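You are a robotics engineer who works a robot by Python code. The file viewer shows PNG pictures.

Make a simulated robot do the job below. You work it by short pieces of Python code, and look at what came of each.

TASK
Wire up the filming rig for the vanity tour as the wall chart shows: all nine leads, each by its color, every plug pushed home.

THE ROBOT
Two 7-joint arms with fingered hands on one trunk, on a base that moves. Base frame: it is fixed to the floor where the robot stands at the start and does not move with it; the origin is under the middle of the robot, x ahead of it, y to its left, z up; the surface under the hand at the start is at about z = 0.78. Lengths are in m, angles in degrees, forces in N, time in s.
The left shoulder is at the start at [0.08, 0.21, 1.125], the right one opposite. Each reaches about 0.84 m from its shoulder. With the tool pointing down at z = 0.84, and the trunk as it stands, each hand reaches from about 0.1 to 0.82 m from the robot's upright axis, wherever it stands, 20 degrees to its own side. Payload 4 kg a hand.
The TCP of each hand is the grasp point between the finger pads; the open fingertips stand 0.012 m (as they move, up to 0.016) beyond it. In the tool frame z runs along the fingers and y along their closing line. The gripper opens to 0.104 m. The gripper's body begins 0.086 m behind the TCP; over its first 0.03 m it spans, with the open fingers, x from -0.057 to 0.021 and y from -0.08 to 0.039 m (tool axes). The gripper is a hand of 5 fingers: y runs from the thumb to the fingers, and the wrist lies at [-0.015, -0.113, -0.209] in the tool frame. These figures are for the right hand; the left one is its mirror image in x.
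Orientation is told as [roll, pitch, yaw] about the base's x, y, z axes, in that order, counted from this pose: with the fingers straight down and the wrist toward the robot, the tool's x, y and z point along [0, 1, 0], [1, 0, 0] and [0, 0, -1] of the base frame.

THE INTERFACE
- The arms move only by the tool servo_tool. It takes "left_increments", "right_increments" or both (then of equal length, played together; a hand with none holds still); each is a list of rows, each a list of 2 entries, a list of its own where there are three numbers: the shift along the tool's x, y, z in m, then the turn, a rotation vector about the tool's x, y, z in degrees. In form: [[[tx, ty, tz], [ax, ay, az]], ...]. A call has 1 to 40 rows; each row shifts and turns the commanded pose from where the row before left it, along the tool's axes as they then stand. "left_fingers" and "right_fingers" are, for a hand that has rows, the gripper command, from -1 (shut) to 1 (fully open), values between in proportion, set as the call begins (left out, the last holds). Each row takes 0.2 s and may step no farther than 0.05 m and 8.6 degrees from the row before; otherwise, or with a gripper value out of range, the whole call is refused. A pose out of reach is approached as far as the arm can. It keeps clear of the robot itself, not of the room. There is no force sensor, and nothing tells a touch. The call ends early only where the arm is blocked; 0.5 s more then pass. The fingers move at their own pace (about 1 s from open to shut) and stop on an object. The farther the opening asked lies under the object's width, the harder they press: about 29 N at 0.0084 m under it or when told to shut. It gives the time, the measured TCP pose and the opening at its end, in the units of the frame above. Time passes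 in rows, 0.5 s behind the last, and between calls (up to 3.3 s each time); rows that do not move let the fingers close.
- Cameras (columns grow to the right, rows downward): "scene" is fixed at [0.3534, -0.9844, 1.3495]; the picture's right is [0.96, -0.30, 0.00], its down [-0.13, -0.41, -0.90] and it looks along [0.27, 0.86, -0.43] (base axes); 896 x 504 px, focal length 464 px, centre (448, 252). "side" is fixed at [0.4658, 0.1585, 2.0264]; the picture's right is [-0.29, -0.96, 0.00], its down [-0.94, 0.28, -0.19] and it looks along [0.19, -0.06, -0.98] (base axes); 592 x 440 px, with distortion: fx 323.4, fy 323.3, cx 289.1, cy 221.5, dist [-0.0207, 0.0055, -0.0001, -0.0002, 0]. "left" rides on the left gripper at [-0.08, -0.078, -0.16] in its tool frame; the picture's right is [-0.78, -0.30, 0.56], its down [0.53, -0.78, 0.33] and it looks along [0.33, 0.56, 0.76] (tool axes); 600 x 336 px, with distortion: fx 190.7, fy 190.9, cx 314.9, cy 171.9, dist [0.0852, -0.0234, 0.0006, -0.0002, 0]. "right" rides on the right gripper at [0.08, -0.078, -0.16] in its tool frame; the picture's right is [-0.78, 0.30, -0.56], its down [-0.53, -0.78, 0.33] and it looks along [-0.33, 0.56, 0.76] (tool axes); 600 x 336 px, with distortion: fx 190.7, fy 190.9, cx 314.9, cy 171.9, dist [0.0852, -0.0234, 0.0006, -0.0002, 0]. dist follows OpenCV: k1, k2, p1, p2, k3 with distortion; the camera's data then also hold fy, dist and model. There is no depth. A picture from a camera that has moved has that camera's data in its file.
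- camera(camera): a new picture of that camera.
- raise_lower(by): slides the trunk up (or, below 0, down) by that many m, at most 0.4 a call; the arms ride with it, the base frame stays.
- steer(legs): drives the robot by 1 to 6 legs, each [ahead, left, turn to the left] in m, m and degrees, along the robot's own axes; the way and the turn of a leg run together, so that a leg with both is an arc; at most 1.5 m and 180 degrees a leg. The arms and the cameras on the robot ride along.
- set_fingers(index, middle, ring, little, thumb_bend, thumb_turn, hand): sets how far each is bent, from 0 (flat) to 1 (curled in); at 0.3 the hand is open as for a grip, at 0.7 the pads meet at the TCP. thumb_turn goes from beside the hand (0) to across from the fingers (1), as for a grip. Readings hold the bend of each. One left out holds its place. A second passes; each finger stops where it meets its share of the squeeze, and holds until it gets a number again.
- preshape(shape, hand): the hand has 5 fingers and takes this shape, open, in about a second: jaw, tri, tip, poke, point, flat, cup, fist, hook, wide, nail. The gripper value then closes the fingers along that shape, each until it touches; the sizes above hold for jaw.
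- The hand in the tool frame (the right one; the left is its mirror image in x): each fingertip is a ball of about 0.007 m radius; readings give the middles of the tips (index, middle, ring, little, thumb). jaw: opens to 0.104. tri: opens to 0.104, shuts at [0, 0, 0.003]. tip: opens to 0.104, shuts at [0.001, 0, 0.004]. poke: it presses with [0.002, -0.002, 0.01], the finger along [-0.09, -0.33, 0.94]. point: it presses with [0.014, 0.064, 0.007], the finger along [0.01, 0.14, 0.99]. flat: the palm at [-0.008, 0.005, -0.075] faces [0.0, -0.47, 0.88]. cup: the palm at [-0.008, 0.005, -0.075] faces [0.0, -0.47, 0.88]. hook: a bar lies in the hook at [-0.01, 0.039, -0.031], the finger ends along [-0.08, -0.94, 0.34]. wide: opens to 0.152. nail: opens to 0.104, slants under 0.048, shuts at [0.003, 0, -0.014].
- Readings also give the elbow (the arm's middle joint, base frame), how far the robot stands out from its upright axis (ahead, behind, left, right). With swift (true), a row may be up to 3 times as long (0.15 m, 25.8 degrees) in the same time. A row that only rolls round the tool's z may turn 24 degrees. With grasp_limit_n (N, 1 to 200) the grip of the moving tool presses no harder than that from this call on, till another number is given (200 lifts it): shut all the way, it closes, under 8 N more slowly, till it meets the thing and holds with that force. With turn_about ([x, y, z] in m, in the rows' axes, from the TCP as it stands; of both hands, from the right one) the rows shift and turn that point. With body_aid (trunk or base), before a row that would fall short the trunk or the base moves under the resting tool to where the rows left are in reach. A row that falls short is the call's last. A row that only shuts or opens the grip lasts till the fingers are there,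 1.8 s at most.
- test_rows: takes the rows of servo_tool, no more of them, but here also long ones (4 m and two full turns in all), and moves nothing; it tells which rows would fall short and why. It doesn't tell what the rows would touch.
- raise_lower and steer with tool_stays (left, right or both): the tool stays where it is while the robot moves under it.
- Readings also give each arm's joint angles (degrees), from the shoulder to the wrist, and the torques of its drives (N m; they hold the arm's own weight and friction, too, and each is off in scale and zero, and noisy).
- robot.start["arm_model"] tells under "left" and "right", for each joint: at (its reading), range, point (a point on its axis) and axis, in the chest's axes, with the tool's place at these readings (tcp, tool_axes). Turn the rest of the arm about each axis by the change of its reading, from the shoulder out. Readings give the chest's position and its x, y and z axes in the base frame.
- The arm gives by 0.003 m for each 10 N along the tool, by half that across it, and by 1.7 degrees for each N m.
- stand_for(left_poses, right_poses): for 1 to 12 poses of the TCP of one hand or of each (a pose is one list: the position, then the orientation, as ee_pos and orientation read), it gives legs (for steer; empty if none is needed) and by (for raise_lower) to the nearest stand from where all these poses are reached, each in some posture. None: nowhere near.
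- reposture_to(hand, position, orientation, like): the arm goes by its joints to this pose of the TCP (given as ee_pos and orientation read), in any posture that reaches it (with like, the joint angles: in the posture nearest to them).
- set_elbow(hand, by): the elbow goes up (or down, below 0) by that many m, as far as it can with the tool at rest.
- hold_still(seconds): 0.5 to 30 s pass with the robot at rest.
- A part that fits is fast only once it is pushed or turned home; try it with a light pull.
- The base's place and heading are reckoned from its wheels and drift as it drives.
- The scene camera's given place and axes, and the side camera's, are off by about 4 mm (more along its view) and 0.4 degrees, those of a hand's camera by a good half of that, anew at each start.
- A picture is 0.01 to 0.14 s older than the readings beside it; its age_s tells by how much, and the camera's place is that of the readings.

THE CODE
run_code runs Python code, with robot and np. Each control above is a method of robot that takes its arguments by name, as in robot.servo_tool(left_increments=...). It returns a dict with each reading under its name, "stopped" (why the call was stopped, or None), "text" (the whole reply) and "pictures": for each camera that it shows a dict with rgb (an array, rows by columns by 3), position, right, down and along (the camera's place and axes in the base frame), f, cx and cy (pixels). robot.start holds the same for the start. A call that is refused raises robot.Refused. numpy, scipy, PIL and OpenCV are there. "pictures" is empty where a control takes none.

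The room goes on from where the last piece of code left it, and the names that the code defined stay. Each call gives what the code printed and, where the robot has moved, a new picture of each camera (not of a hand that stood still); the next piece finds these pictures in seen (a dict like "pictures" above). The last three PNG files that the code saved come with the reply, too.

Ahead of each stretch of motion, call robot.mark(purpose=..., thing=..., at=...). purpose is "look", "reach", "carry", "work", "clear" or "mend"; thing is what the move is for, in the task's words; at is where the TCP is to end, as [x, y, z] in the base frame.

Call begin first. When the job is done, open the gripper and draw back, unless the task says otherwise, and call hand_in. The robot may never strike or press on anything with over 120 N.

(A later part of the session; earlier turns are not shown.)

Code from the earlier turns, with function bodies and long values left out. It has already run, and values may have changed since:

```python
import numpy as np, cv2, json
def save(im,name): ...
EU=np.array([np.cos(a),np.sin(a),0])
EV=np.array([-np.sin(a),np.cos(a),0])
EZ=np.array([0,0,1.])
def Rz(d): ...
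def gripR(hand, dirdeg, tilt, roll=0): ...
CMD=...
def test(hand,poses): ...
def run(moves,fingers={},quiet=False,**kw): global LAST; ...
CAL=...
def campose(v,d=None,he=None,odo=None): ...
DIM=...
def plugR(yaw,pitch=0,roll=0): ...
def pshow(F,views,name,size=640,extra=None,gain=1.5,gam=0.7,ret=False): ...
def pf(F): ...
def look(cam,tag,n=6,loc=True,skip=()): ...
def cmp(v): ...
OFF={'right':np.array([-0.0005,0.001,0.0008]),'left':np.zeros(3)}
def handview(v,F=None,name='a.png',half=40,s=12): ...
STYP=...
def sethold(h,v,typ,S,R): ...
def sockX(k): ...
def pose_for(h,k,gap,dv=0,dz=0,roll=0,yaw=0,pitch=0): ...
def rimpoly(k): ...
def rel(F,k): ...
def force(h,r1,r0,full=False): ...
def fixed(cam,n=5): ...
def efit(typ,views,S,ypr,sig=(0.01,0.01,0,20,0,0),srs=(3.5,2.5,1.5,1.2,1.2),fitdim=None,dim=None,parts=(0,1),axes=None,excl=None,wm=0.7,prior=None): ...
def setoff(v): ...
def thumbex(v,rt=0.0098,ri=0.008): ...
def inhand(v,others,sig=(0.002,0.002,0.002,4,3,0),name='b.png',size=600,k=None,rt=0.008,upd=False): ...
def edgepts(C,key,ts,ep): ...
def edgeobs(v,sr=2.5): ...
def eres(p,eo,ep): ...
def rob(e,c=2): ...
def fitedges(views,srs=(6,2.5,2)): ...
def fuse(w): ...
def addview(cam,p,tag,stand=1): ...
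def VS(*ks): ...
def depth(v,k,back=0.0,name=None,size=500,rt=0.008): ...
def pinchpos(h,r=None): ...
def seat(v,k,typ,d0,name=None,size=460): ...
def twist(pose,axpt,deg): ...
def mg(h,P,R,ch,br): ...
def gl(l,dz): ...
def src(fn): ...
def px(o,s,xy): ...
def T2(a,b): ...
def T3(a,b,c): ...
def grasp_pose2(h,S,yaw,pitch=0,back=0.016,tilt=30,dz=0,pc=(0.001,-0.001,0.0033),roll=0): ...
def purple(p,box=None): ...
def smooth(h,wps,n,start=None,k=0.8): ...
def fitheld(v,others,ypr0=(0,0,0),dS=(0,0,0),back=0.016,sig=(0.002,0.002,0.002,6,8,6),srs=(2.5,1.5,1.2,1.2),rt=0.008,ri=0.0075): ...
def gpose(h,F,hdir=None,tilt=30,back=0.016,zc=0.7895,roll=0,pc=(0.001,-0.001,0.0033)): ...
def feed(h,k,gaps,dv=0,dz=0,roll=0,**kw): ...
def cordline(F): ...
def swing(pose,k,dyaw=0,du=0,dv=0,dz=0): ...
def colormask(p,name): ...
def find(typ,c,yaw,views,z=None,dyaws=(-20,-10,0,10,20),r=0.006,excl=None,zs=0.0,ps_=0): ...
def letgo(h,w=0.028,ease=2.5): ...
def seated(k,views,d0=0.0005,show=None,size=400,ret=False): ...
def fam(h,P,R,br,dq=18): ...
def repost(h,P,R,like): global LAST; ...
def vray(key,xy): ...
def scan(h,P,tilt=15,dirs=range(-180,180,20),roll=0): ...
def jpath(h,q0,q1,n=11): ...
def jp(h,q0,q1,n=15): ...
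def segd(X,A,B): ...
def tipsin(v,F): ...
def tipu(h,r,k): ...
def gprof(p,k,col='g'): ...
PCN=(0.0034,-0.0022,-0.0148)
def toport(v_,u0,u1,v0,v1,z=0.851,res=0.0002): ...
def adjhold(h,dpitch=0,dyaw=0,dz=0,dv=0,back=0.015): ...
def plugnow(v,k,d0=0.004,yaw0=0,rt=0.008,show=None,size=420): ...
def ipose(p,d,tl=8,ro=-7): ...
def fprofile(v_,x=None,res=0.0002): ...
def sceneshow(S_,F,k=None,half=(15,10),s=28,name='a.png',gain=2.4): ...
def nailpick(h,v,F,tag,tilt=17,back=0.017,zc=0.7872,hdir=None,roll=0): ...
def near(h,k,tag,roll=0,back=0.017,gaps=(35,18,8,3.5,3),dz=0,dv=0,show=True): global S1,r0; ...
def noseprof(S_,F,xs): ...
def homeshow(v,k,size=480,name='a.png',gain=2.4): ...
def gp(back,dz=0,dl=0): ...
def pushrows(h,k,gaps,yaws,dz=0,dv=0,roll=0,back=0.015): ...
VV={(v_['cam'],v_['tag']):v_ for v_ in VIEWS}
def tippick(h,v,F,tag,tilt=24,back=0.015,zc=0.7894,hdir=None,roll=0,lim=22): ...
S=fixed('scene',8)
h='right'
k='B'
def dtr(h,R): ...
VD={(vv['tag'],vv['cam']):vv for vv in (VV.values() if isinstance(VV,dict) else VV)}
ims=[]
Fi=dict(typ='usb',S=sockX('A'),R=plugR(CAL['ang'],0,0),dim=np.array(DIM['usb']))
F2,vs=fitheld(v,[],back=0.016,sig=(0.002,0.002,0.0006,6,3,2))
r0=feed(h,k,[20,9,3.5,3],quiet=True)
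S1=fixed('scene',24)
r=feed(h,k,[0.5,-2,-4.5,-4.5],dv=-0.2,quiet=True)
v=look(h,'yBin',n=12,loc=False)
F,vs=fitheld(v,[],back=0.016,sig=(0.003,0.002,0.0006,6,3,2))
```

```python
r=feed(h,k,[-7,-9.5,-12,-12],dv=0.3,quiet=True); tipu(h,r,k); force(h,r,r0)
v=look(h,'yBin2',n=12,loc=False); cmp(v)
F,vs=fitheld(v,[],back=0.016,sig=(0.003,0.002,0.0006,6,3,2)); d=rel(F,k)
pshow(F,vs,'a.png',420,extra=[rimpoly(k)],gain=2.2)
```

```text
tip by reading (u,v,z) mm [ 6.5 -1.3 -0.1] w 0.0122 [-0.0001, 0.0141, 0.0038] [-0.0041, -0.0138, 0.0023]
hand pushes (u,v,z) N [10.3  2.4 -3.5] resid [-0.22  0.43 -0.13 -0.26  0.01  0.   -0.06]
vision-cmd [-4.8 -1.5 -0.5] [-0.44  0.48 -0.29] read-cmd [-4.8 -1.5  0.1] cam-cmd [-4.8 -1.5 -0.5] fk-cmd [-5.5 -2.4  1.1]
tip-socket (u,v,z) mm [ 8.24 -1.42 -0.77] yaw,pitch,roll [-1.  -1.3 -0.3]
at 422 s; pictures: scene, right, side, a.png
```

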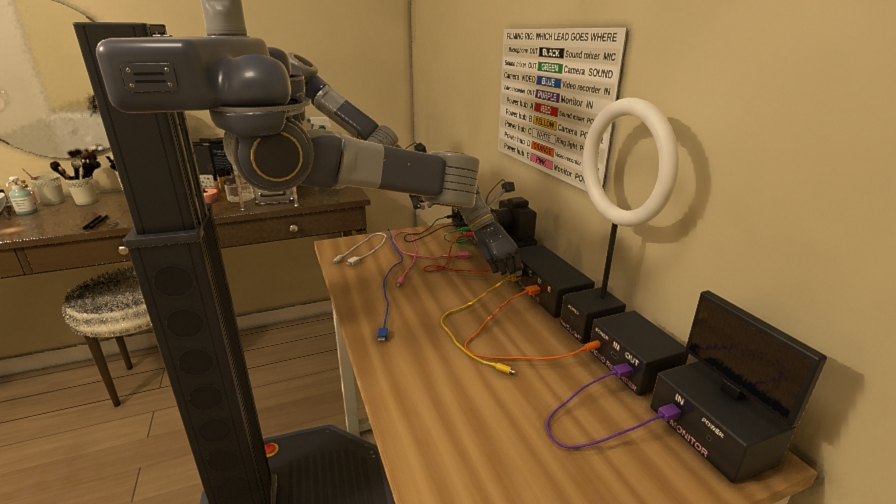

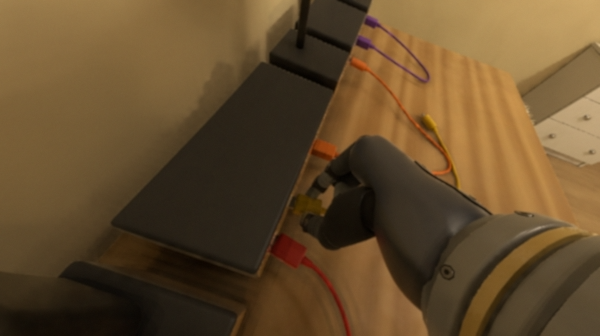

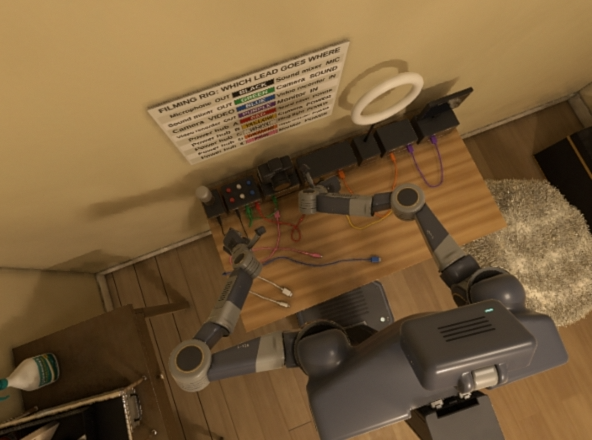

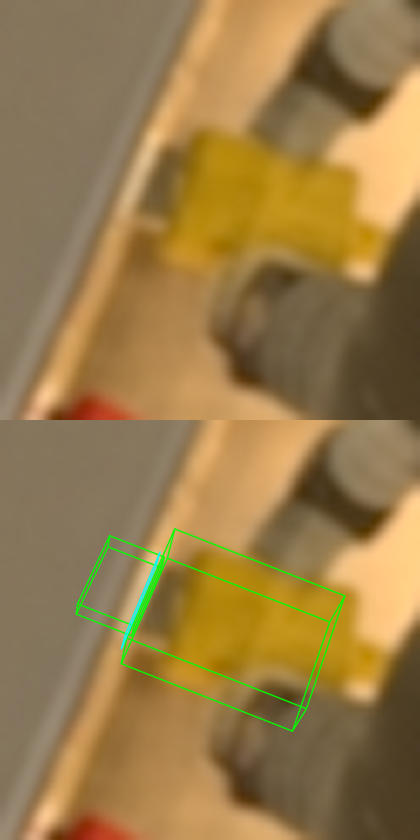

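```python
def refit(v,k,dus=(0,-2,-4,-6),yaws=(0,),back=0.016,sig=(0.003,0.002,0.0006,6,3,2),show=True):
    out=[]
    for du in dus:
        for y in yaws:
            F,vs=fitheld(v,[],back=back,sig=sig,dS=(du,0,0),ypr0=(y,0,0)); F['q']=sum(w.sum() for _,w in F['pts'])/(0.25+F['sc']); out.append(F)
    F=max(out,key=lambda f:f['q']); d=rel(F,k); tipsin(v,F)
    if show: pshow(F,vs,'a.png',420,extra=[rimpoly(k)],gain=2.2)
    return F
F=refit(v,k,yaws=(0,4))
S1=fixed('scene',24); sceneshow(S1,F,k,name='b.png',s=24,gain=2.6)
```

```text
tip-socket (u,v,z) mm [ 8.24 -1.42 -0.77] yaw,pitch,roll [-1.  -1.3 -0.3]
tips in plug frame [[-18.3, -14.6, 2.2], [-22.8, 13.3, 2.6]]
at 422 s; pictures: a.png, b.png
```

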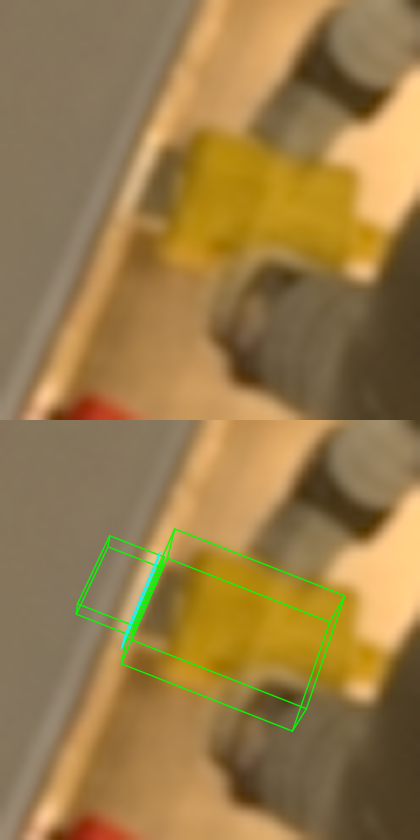

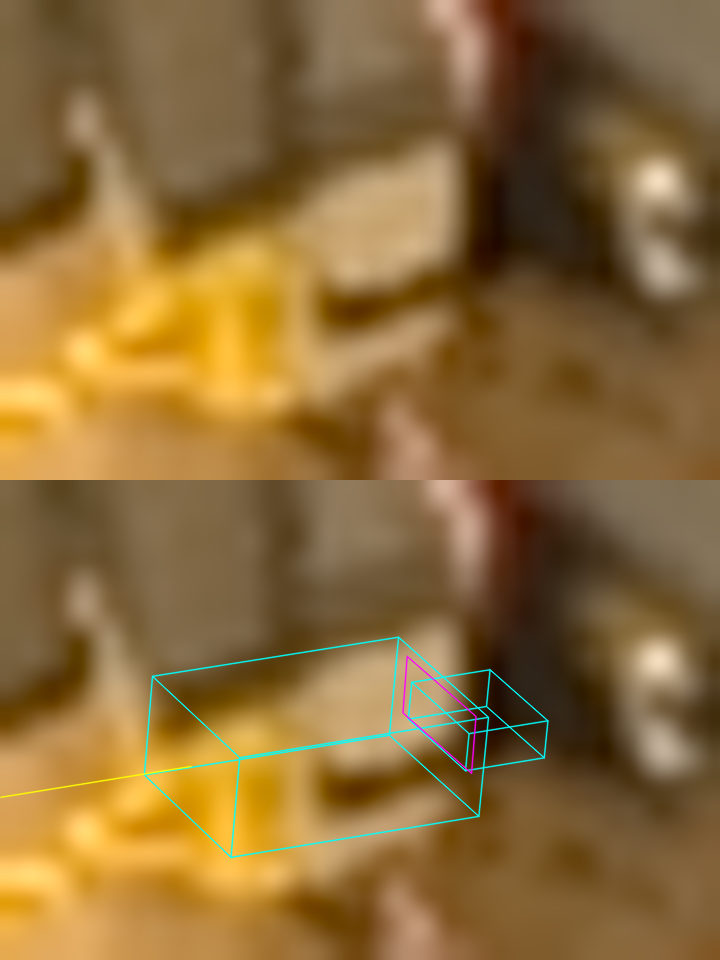

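```python
ps=[swing(pose_for(h,k,g*1e-3,0.0003,0.0003),k,y) for g,y in [(-14,-2),(-16.5,-3.5),(-19,-4.5),(-19,-4.5)]]
r=run({h:ps},quiet=True); tipu(h,r,k); force(h,r,r0)
v=look(h,'yBin3',n=12,loc=False); cmp(v); homeshow(v,k)
```

```text
tip by reading (u,v,z) mm [10.9 -2.2 -0.7] w 0.0123 [-0.0001, 0.0141, 0.0038] [-0.0041, -0.0115, 0.0021]
hand pushes (u,v,z) N [14.9  1.4 -4.8] resid [-0.28  1.06 -0.59 -0.29  0.09 -0.01 -0.07]
vision-cmd [-6.9 -0.8 -0.1] [-0.34  0.43 -0.19] read-cmd [-7.4 -1.2 -0.8] cam-cmd [-6.9 -0.8 -0.1] fk-cmd [-8.5 -0.3  1. ]
tips in plug frame [[-15.4, -14.0, 2.8], [-17.6, 11.8, 3.3]]
at 423 s; pictures: scene, right, side, a.png
```

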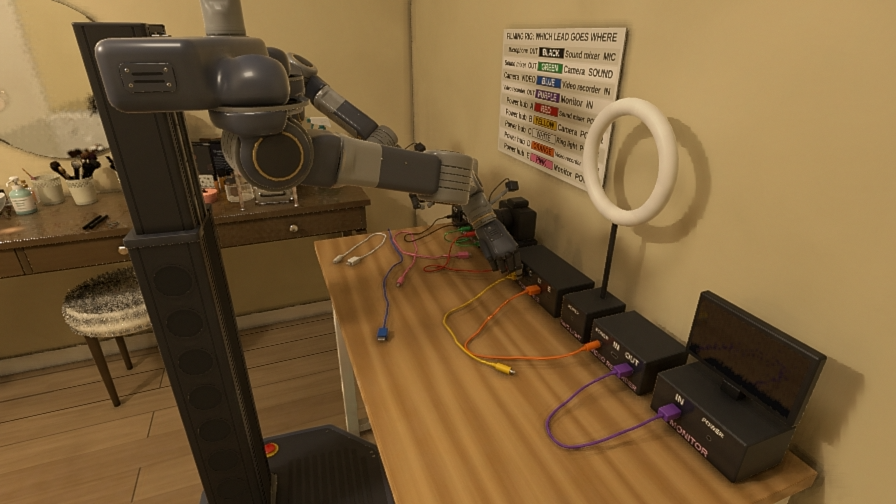

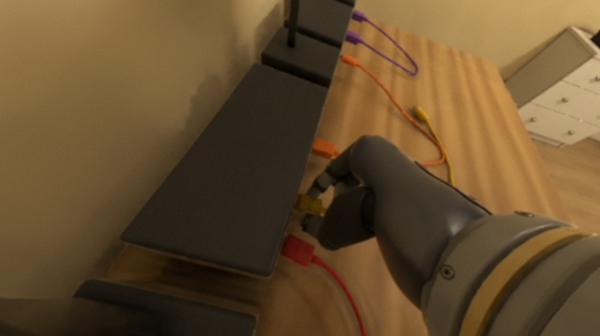

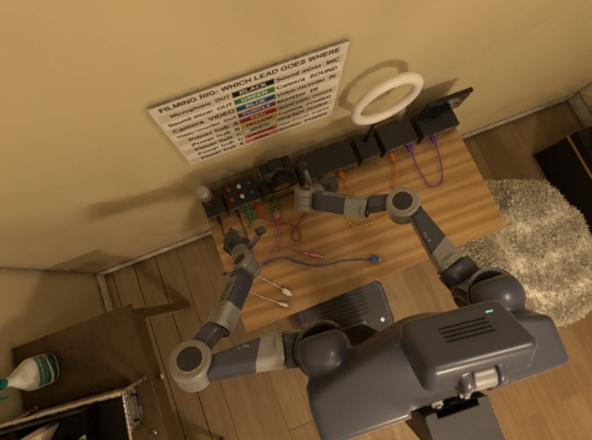

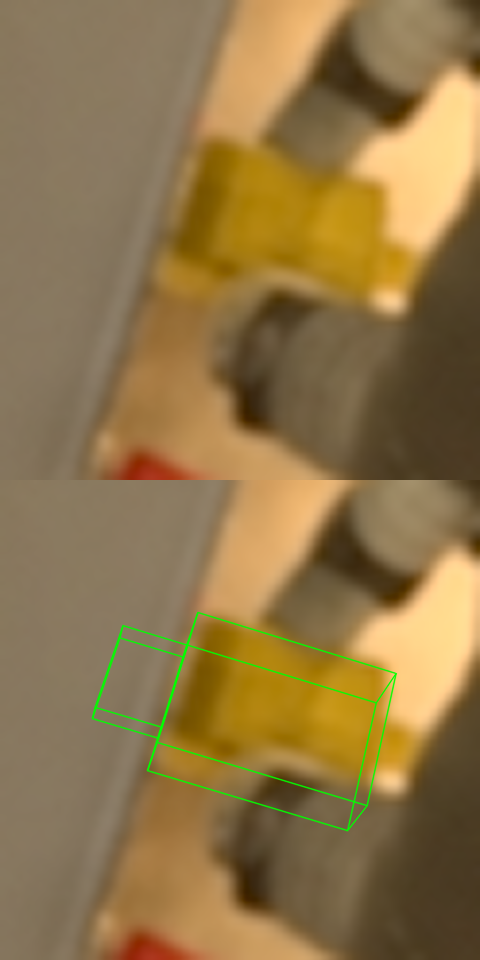

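```python
ps=[swing(pose_for(h,k,g*1e-3,0.0003,0.0006),k,y) for g,y in [(-21,-4.5),(-21,-4.5),(-15,-3),(-9,-1),(-6,0),(-6,0)]]
r=run({h:ps},quiet=True); tipu(h,r,k); force(h,r,r0)
v=look(h,'yBpull',n=16,loc=False); cmp(v); homeshow(v,k)
```

```text
tip by reading (u,v,z) mm [ 8.   0.6 -0.1] w 0.0123 [-0.0001, 0.0141, 0.0038] [0.0021, -0.014, 0.0021]
hand pushes (u,v,z) N [-3.8 -2.8  0.2] resid [ 0.14  0.28 -0.16  0.14  0.07 -0.02  0.07]
vision-cmd [ 2.   1.3 -0.6] [-0.32  0.2   0.11] read-cmd [ 2.5  0.7 -0.6] cam-cmd [ 2.   1.3 -0.6] fk-cmd [ 1.  -0.2  0.5]
tips in plug frame [[-18.2, -13.2, 2.5], [-16.8, 14.8, 5.4]]
at 424 s; pictures: scene, right, side, a.png
```

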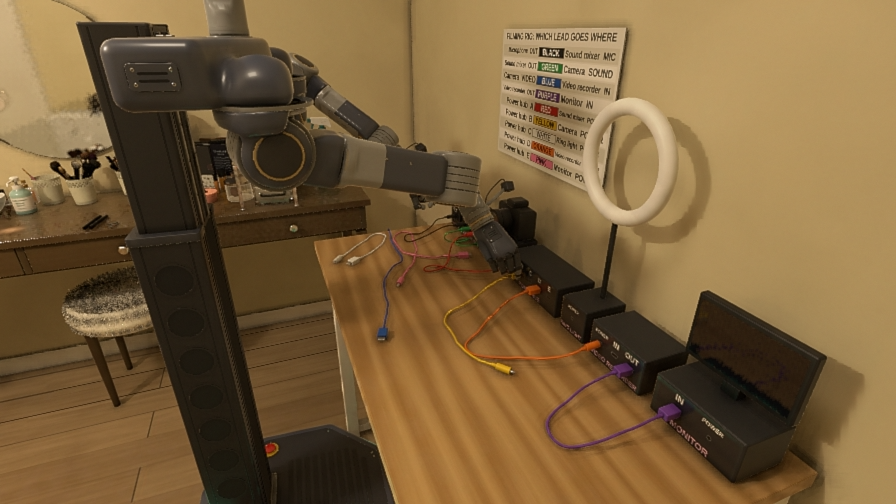

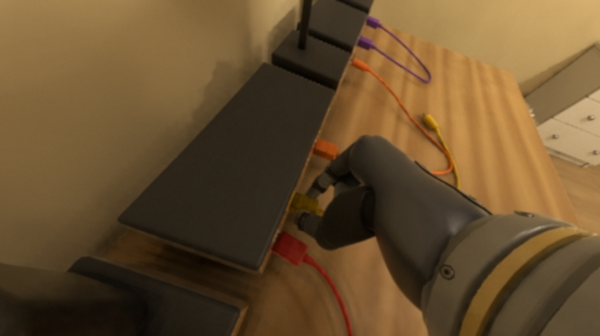

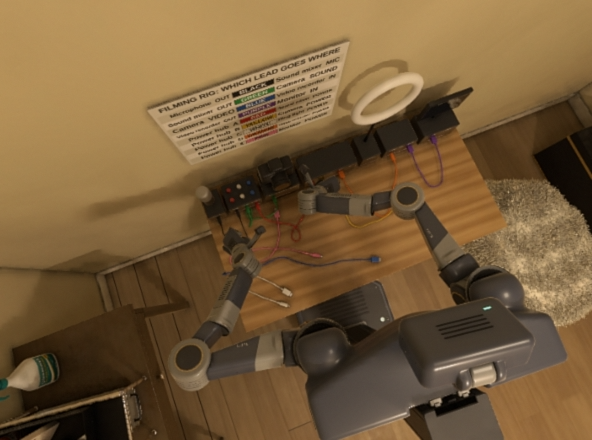

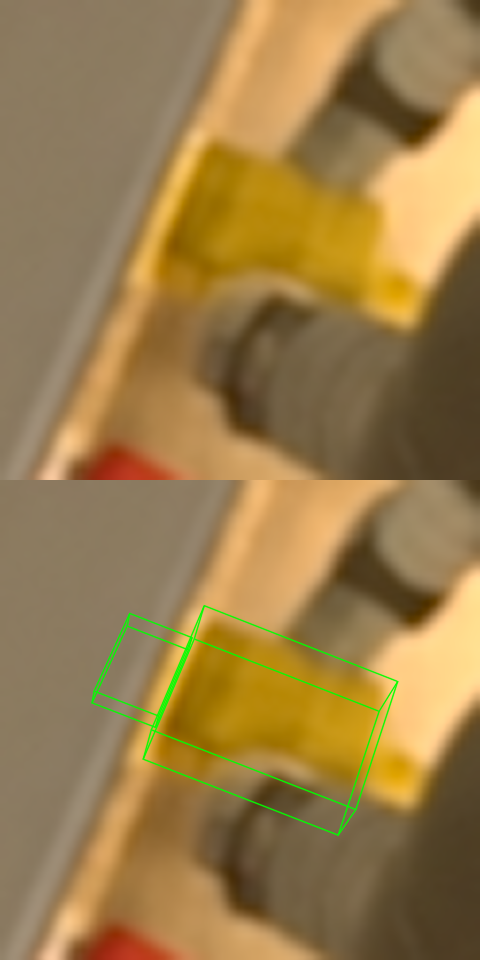

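```python
def fw(mm): return mm/52-1
Pn,Rn=pose_for(h,k,-0.0085)
robot.mark(purpose='clear',thing='yellow plug in power hub B',at=[float(x) for x in Pn+[0,0,0.025]])
r=run({h:[(Pn,Rn)]*3},{h:fw(25)},quiet=True); print(r['right_width'],r['right_fingertips'][0],r['right_fingertips'][4])
Ph=Pn+0.042*EV-0.002*EU+[0,0,0.022]
robot.mark(purpose='mend',thing='red plug in power hub A',at=[float(x) for x in Ph])
r=run({h:smooth(h,[(Pn+[0,0,0.022]-0.003*EU+0.002*EV,Rn),(Pn+0.022*EV-0.004*EU+[0,0,0.028],Rn),(Ph,Rn)],6)})
v=look(h,'rAh',n=16,loc=False); cmp(v)
p=campose(v)
ims=[]
for kk in ['A','B']:
    Fi=dict(typ=STYP[kk],S=sockX(kk),R=plugR(CAL['ang'],0,0),dim=np.array(DIM[STYP[kk]]))
    ims.append(pshow(Fi,[(h,p)],None,480,gain=2.0,ret=True,extra=[rimpoly(kk)])); tipsin(v,Fi)
save(np.hstack(ims),'a.png')
```

```text
0.0252 [-0.0005, 0.0197, 0.0039] [0.0012, -0.0203, 0.0037]
right t 426.9 stop None pos [ 0.793  -0.0402  0.8452] err mm [-0.5 -0.7 -1.4] rot err [-0.34  0.23 -0.18] w 0.0253
   q [-21.9, 75.4, -100.9, 40.0, -125.9, 95.7, -18.9] elbow [0.5816, -0.202, 1.1314] chest [0.2247, -0.0809, 1.2008] tips [0.0012, 0.0203, 0.004] [-0.0002, -0.0205, 0.0028]
vision-cmd [-0.2 -0.2 -1.6] [-0.39  0.23 -0.21] read-cmd [-0.5 -0.7 -1.4] cam-cmd [-0.2 -0.2 -1.6] fk-cmd [-2.  -1.4 -0.2]
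tips in plug frame [[-18.8, -19.1, 23.1], [-20.3, 21.7, 24.4]]
tips in plug frame [[-18.8, 20.9, 23.1], [-20.3, 61.7, 24.4]]
at 427 s; pictures: scene, right, side, a.png
```

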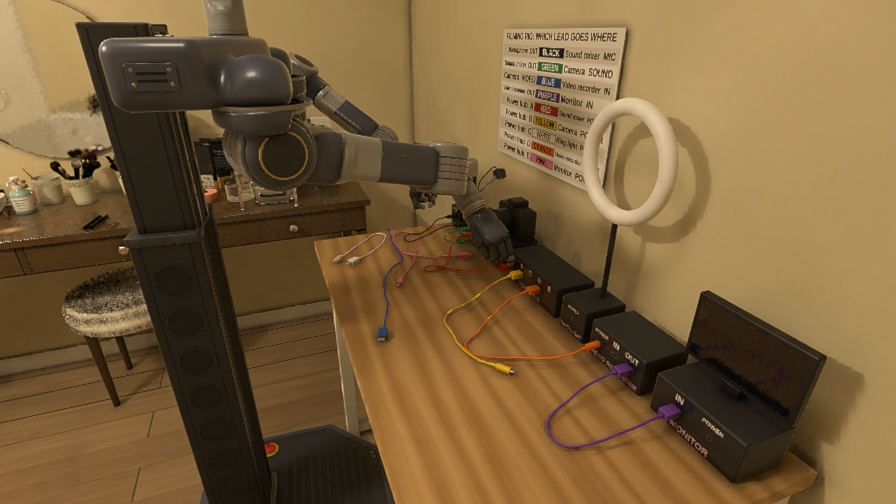

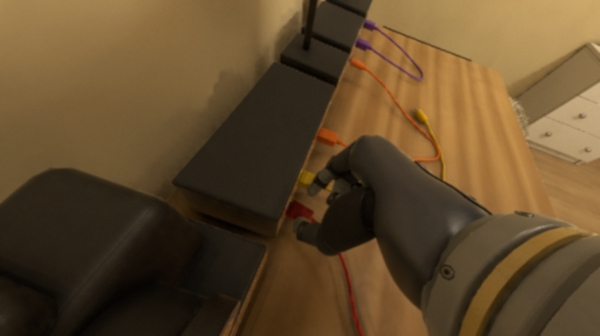

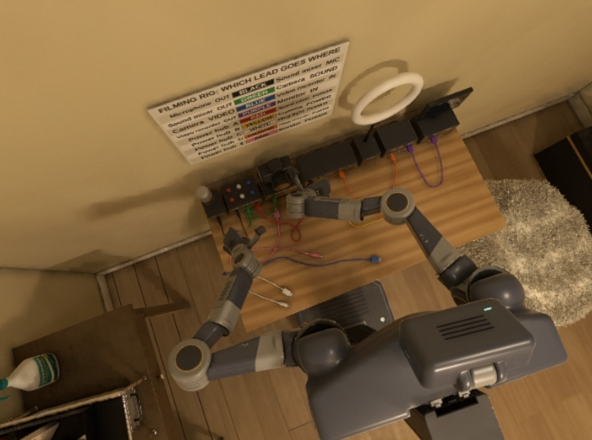

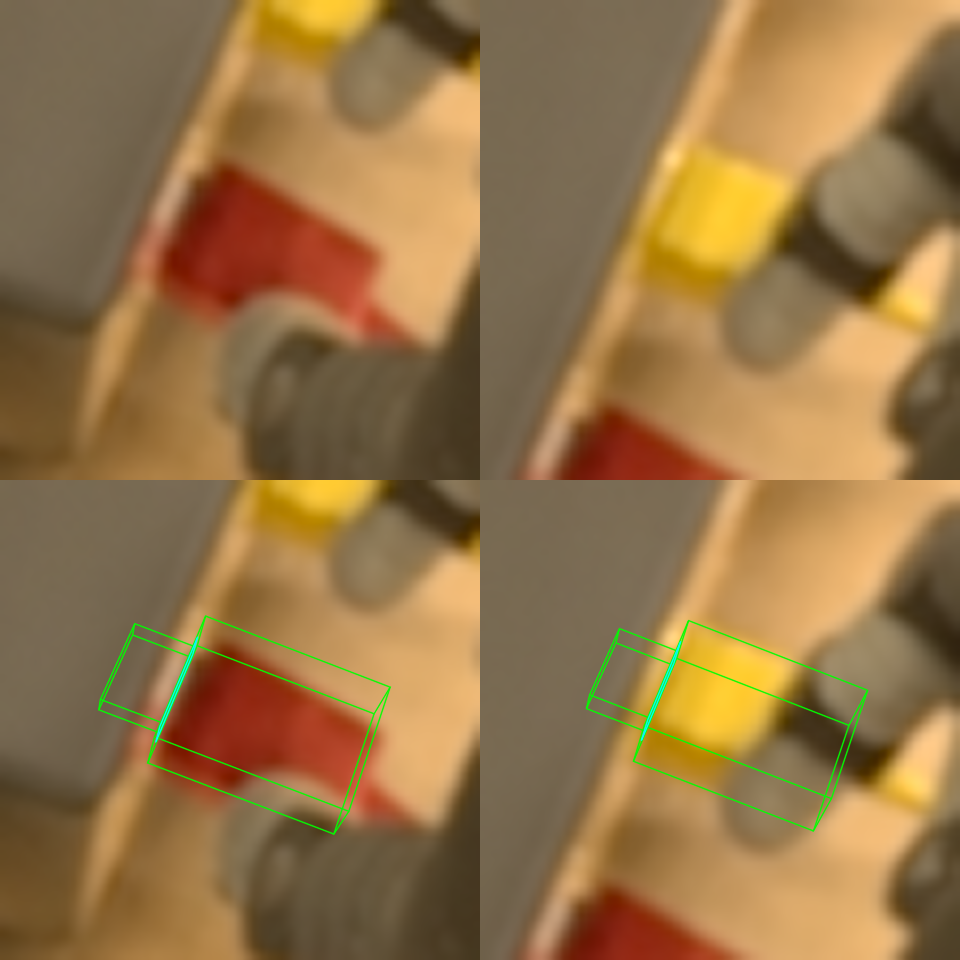

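```python
k='A'; Pd=CMD[h][0]+0.0015*EV+[0,0,-0.0195]
robot.mark(purpose='mend',thing='red plug in power hub A',at=[float(x) for x in Pd])
r=run({h:smooth(h,[(Pd,Rn)],3)},quiet=True); rA0=r
r=run({h:[(Pd,Rn)]*2},{h:-1},grasp_limit_n=22)
v=look(h,'rAg',n=12,loc=False); cmp(v); homeshow(v,k); force(h,r,rA0)
```

```text
right t 429.0 stop None pos [ 0.7932 -0.0387  0.8261] err mm [-0.2 -0.7 -1. ] rot err [-0.34  0.23 -0.18] w 0.014
   q [-23.6, 73.4, -101.4, 36.5, -126.1, 93.4, -19.0] elbow [0.5748, -0.1946, 1.1177] chest [0.2248, -0.0811, 1.2008] tips [0.0002, 0.0124, 0.0033] [0.0006, -0.015, 0.0028]
vision-cmd [ 0.1 -0.4 -0.8] [-0.35  0.25 -0.17] read-cmd [-0.2 -0.7 -1. ] cam-cmd [ 0.1 -0.4 -0.8] fk-cmd [-1.9 -2.2 -0.3]
tips in plug frame [[-19.7, -9.9, 4.9], [-19.4, 17.5, 6.0]]
hand pushes (u,v,z) N [-0.2  0.8  0.8] resid [-0.2   0.35 -0.2  -0.21  0.02  0.   -0.05]
at 429 s; pictures: scene, right, side, a.png
```

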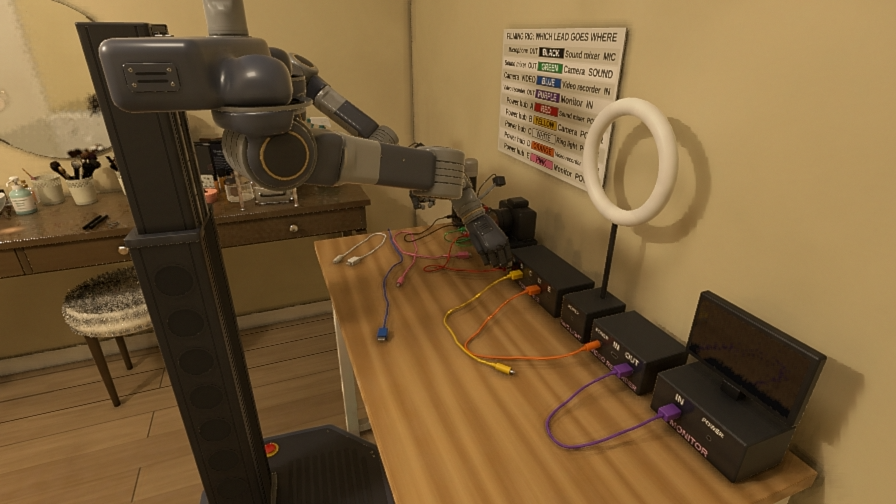

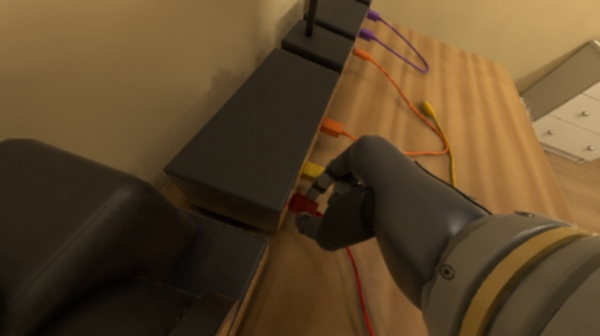

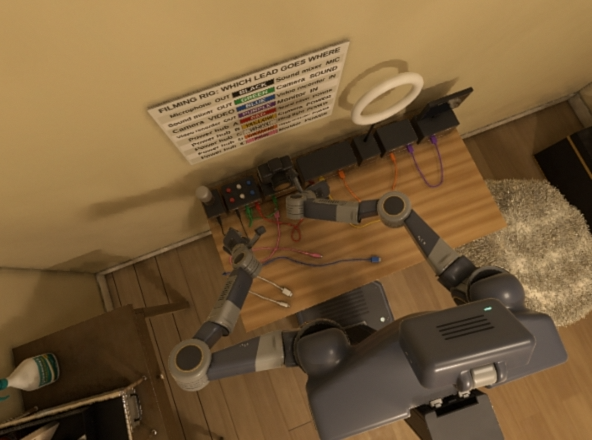

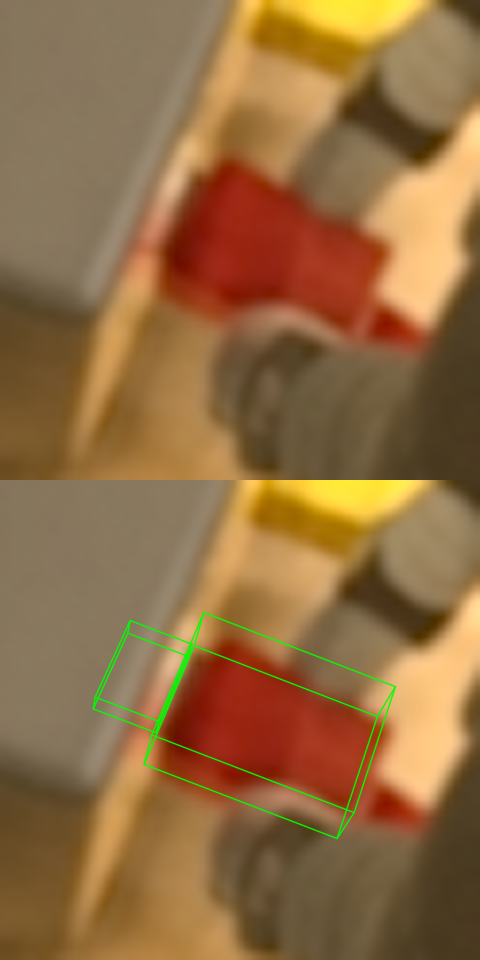

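```python
Pa=CMD[h][0].copy()
ps=[(Pa+(du*EU+dv*EV)*1e-3,Rz(y)@Rn) for du,dv,y in [(2,-2,0.5),(5,-3.6,1),(8,-3.8,1),(11,-3.6,0.5),(11,-3.6,0.5)]]
r=run({h:ps}); force(h,r,rA0)
v=look(h,'rAp',n=12,loc=False); cmp(v); homeshow(v,k)
```

```text
right t 430.2 stop None pos [ 0.7978 -0.0418  0.8272] err mm [-6.8 -1.   0.1] rot err [-0.27  0.64 -0.17] w 0.0129
   q [-23.5, 73.6, -101.5, 35.1, -125.9, 92.2, -20.9] elbow [0.5748, -0.1946, 1.1177] chest [0.2224, -0.0798, 1.2017] tips [-0.0004, 0.013, 0.0039] [-0.004, -0.0137, 0.002]
hand pushes (u,v,z) N [13.6  3.  -2.8] resid [ 0.02  0.41 -0.26  0.01  0.03 -0.01 -0.03]
vision-cmd [-7.1 -1.   0.3] [-0.29  0.65 -0.23] read-cmd [-6.8 -1.   0.1] cam-cmd [-7.1 -1.   0.3] fk-cmd [-6.8 -0.1  2.4]
tips in plug frame [[-16.1, -14.1, 5.1], [-20.2, 12.6, 6.0]]
at 430 s; pictures: scene, right, side, a.png
```

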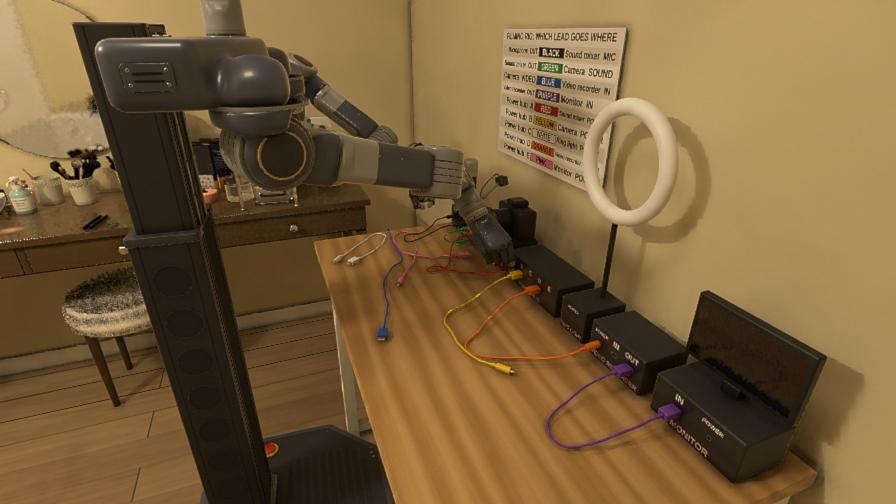

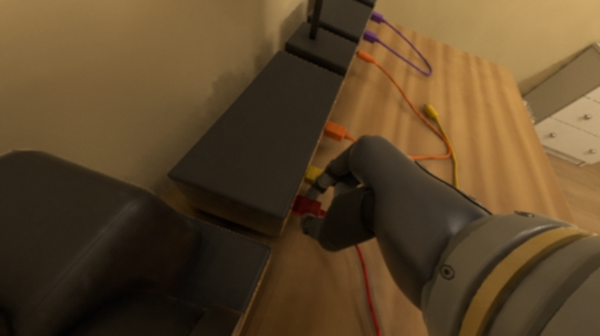

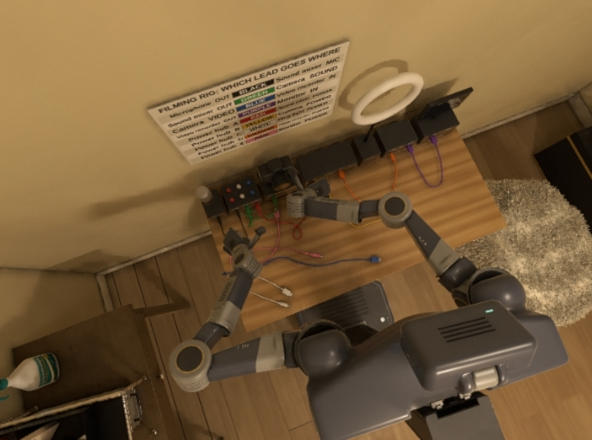

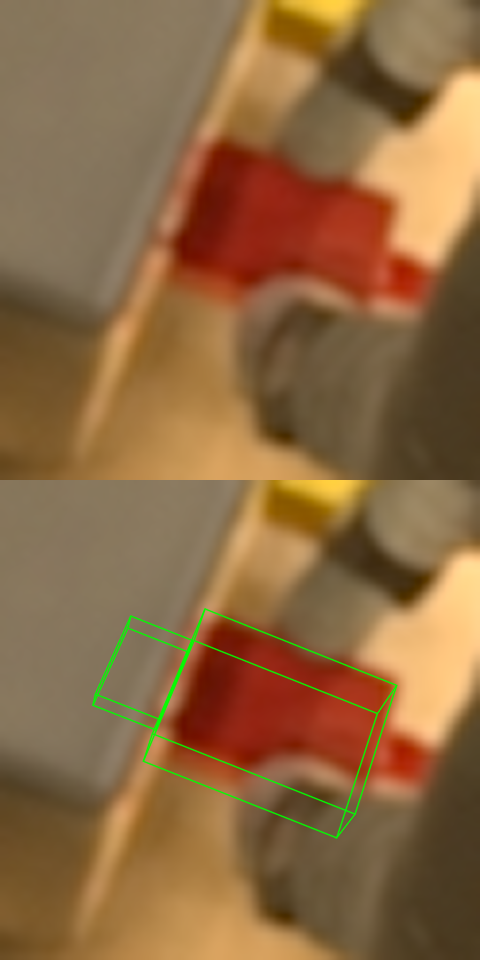

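```python
ps=[(Pa+(du*EU+dv*EV+dz*EZ)*1e-3,Rz(y)@Rn) for du,dv,dz,y in [(13,-2.6,0.3,-1.5),(14.5,-2.2,0.5,-2.5),(14.5,-2.2,0.5,-2.5)]]
r=run({h:ps},quiet=True); force(h,r,rA0)
v=look(h,'rAp2',n=12,loc=False); cmp(v); homeshow(v,k,name='b.png')
ps=[(Pa+(du*EU+dv*EV+dz*EZ)*1e-3,Rz(y)@Rn) for du,dv,dz,y in [(8,-3,0.3,-1),(2,-3.6,0,0),(-1.5,-3.8,0,0),(-1.5,-3.8,0,0)]]
r=run({h:ps},quiet=True); force(h,r,rA0)
v=look(h,'rApull',n=12,loc=False); cmp(v); homeshow(v,k)
```

```text
hand pushes (u,v,z) N [18.4  3.7 -3.9] resid [ 0.11  1.1  -0.81  0.03  0.1  -0.02 -0.09]
vision-cmd [-8.8 -0.2 -1.1] [-0.66  0.93 -0.25] read-cmd [-8.9 -0.1 -1.4] cam-cmd [-8.8 -0.2 -1.1] fk-cmd [-10.3  -0.8   0.5]
tips in plug frame [[-15.0, -13.4, 4.8], [-17.7, 14.1, 4.5]]
hand pushes (u,v,z) N [-5.8 -0.2  0.1] resid [ 0.43  0.6  -0.19  0.28  0.04 -0.02 -0.03]
vision-cmd [ 3.7  0.8 -0.8] [-0.27 -0.02 -0.02] read-cmd [ 3.1  0.2 -1.2] cam-cmd [ 3.7  0.8 -0.8] fk-cmd [2.2 1.7 0.6]
tips in plug frame [[-17.4, -13.9, 4.9], [-19.5, 13.9, 5.7]]
at 432 s; pictures: scene, side, b.png, a.png
```

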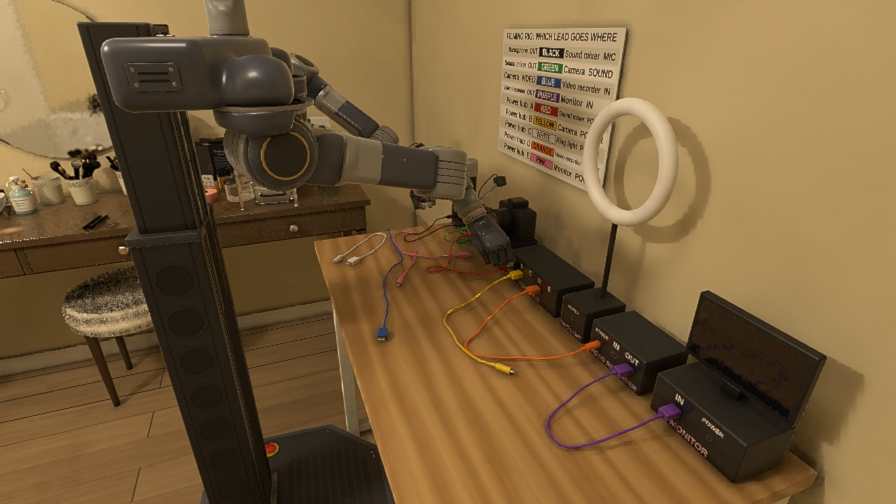

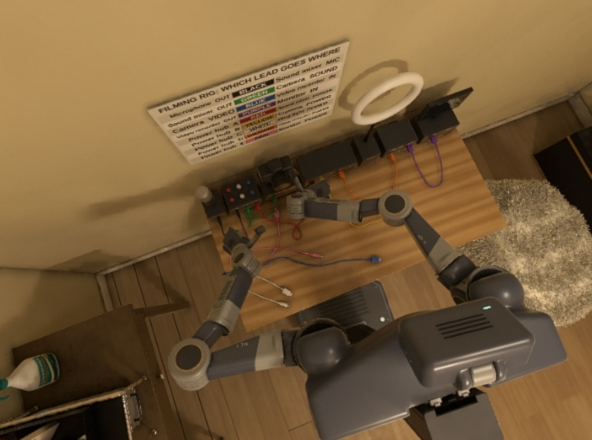

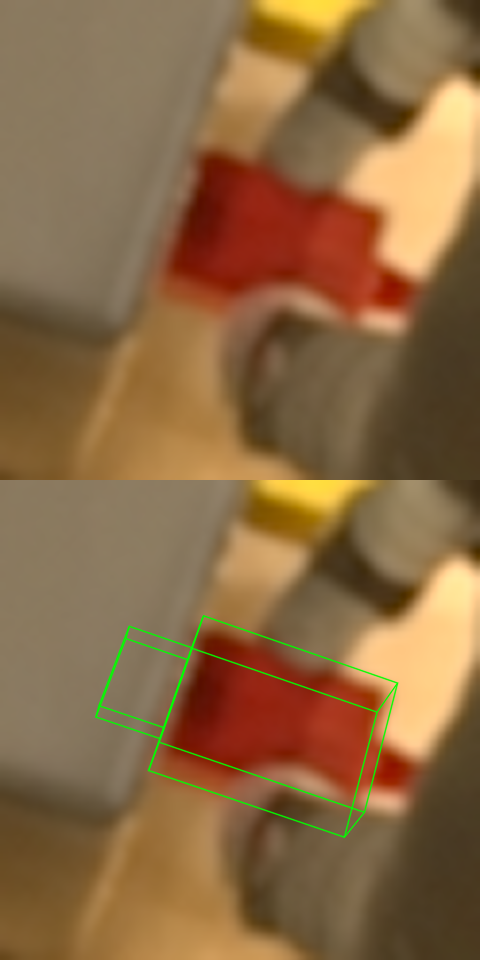

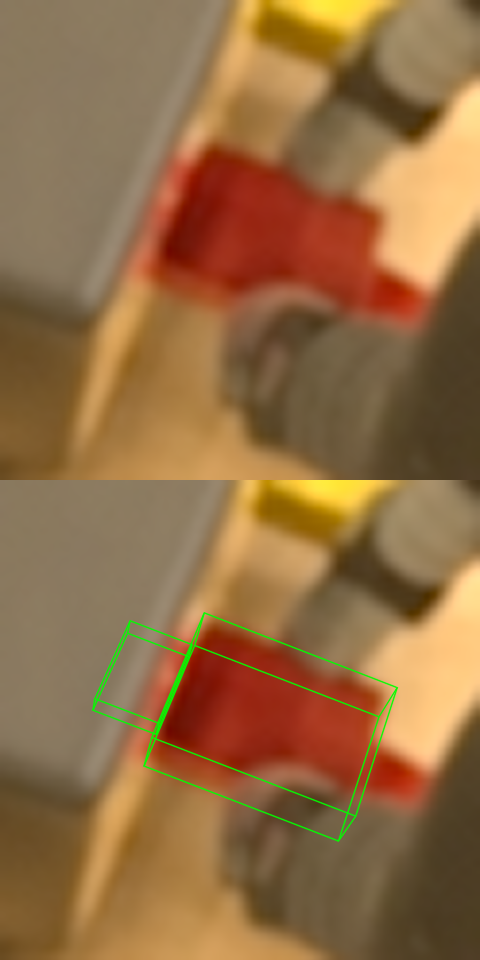

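```python
Pn=Pa+(2*EU-3.8*EV)*1e-3
robot.mark(purpose='clear',thing='red plug in power hub A',at=[float(x) for x in Pn+[0,0,0.03]])
r=run({h:[(Pn,Rn)]*3},{h:fw(25)},quiet=True)
k='recPOW'
Fo=dict(typ='dc',S=sockX(k)-0.0051*EU,R=plugR(CAL['ang'],0,0),ypr=np.array([CAL['ang'],0,0]),dim=np.array(DIM['dc']))
Pg,Rg=gpose(h,Fo,tilt=16,back=0.016,zc=0.8183+0.0006,pc=PCN)
Pw=Pg-0.035*EU+0.05*EV+[0,0,0.05]
ps=smooth(h,[(Pn+[0,0,0.022]-0.004*EU,Rn),(Pn+[0,0,0.045]-0.035*EU-0.06*EV,gripR(h,4,22,1)),(Pw,Rg)],13); print(test(h,ps)[:100])
robot.mark(purpose='mend',thing='orange round plug in the recorder POWER socket',at=[float(x) for x in Pg])
r=run({h:ps})
r=robot.preshape(shape='nail',hand=h); print(r['right_width'])
v=look(h,'ow',n=12); cmp(v)
p=campose(v)
seated(k,[(h,p)],d0=0.005,show='a.png')
```

```text
every row is in reach
right fingertips at the last pose, as now bent (base frame): [[0.783, -0.355, 
right t 436.6 stop None pos [ 0.7807 -0.3336  0.8532] err mm [-0.5  1.9 -0.6] rot err [-0.2  -0.01 -0.15] w 0.025
   q [30.9, 81.5, -111.3, 81.5, -130.1, 89.9, -28.7] elbow [0.5471, -0.4616, 1.1642] chest [0.2244, -0.0808, 1.1994] tips [0.0009, 0.0198, 0.0044] [-0.0003, -0.0209, 0.0025]
0.0926
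no labels
vision-cmd [-0.4  2.2 -1.1] [-0.23 -0.02 -0.12] read-cmd [-0.5  1.9 -0.6] cam-cmd [-0.4  2.2 -1.1] fk-cmd [-2.1  1.5  0.5]
recPOW shoulder gap mm 5.4 +- 0.5 sc 0.16 tip-socket (u,v,z) mm [ 3.56  0.2  -0.12] yaw,pitch,roll [-2.8  1.8 -0. ]
at 439 s; pictures: scene, right, side, a.png
```

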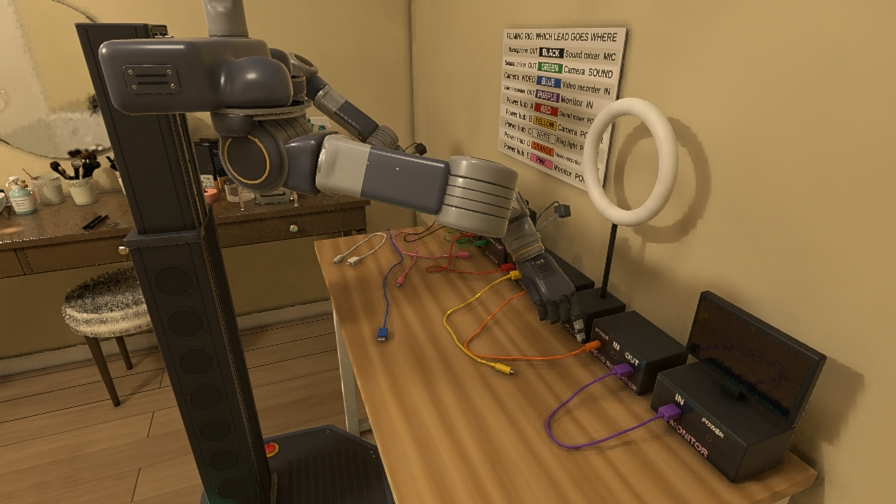

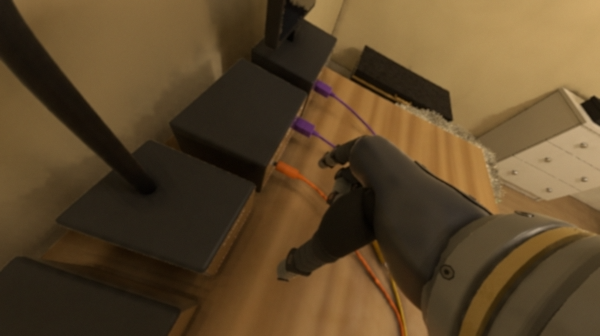

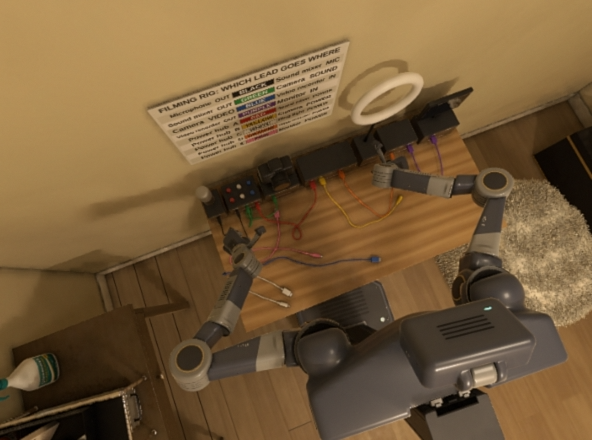

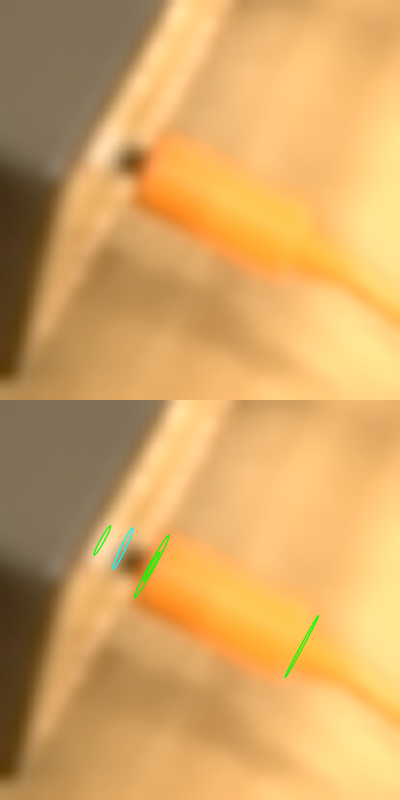

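```python
S1=fixed('scene',30)
v=look(h,'ow2',n=24,loc=False); p=campose(v)
F=efit('dc',[(h,p),('scene',S1)],sockX(k)-0.005*EU,[CAL['ang'],0,0],sig=(0.004,0.003,0.003,8,8,0),srs=(2,1.5,1.2),axes=[EU,EV,EZ],parts=(0,)); rel(F,k); pf(F)
pshow(F,[(h,p),('scene',S1)],'a.png',520,extra=[rimpoly(k)],gain=2.0)
Fo=F
```

```text
tip-socket (u,v,z) mm [4.14 0.62 0.66] yaw,pitch,roll [-0.8  5.   0. ]
dc S [ 0.8356 -0.3783  0.8182] ypr [3.5 5.  0. ] dim [28.  11.8 11.8  9.   5.5  5.5] sd [0.34 0.38 0.55] [1.4 1.9 0. ] 0.26
at 449 s; pictures: a.png
```

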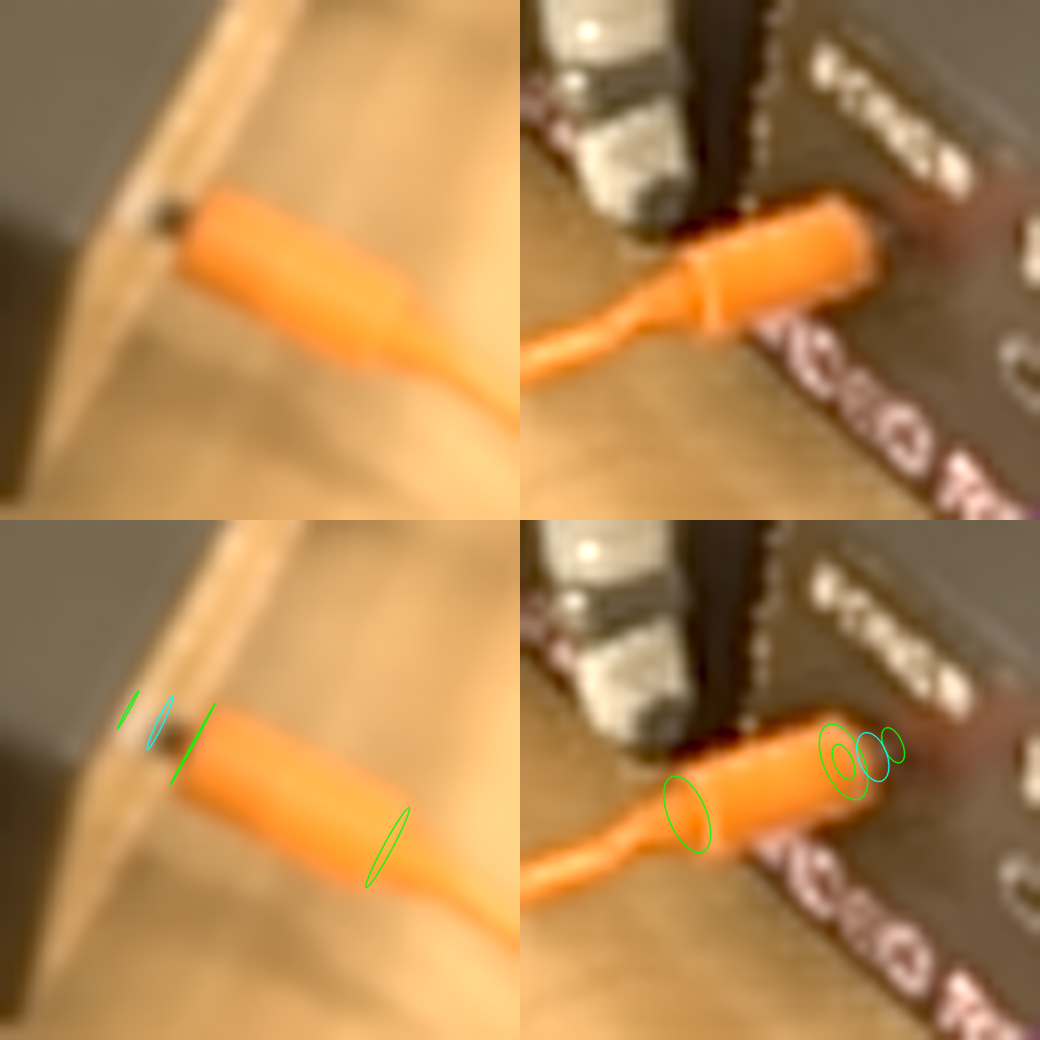

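```python
Fo=dict(Fo); Fo['ypr']=np.array([CAL['ang']-1,3,0]); Fo['R']=plugR(*Fo['ypr'])
OFF[h]=np.array([-0.0004,0.0012,-0.0008])
Pg,Rg=gpose(h,Fo,hdir=CAL['ang'],tilt=16,back=0.016,zc=0.8182-0.0010+0.0006,pc=PCN)
Ph=Pg+[0,0,0.022]
robot.mark(purpose='mend',thing='orange round plug in the recorder POWER socket',at=[float(x) for x in Pg])
r=run({h:smooth(h,[(Ph-0.012*EU+0.012*EV+[0,0,0.015],Rg),(Ph,Rg)],6)},{h:fw(23)})
v=look(h,'oh',n=16,loc=False); cmp(v); tipsin(v,Fo); handview(v,Fo,'a.png',45,6)
```

```text
right t 450.7 stop None pos [ 0.8209 -0.3823  0.8259] err mm [-0.1  0.3  0.5] rot err [-0.2  -0.01 -0.15] w 0.0251
   q [31.8, 79.4, -113.4, 69.2, -131.2, 80.1, -36.4] elbow [0.5415, -0.4642, 1.153] chest [0.2245, -0.081, 1.1994] tips [0.0021, 0.0195, -0.0141] [0.0029, -0.0222, -0.0142]
vision-cmd [0.3 0.9 0.2] [-0.24  0.03 -0.12] read-cmd [-0.1  0.3  0.5] cam-cmd [0.3 0.9 0.2] fk-cmd [-1.6 -0.4  1.7]
tips in plug frame [[-14.8, -22.0, 22.4], [-14.7, 19.7, 22.6]]
at 451 s; pictures: scene, right, side, a.png
```

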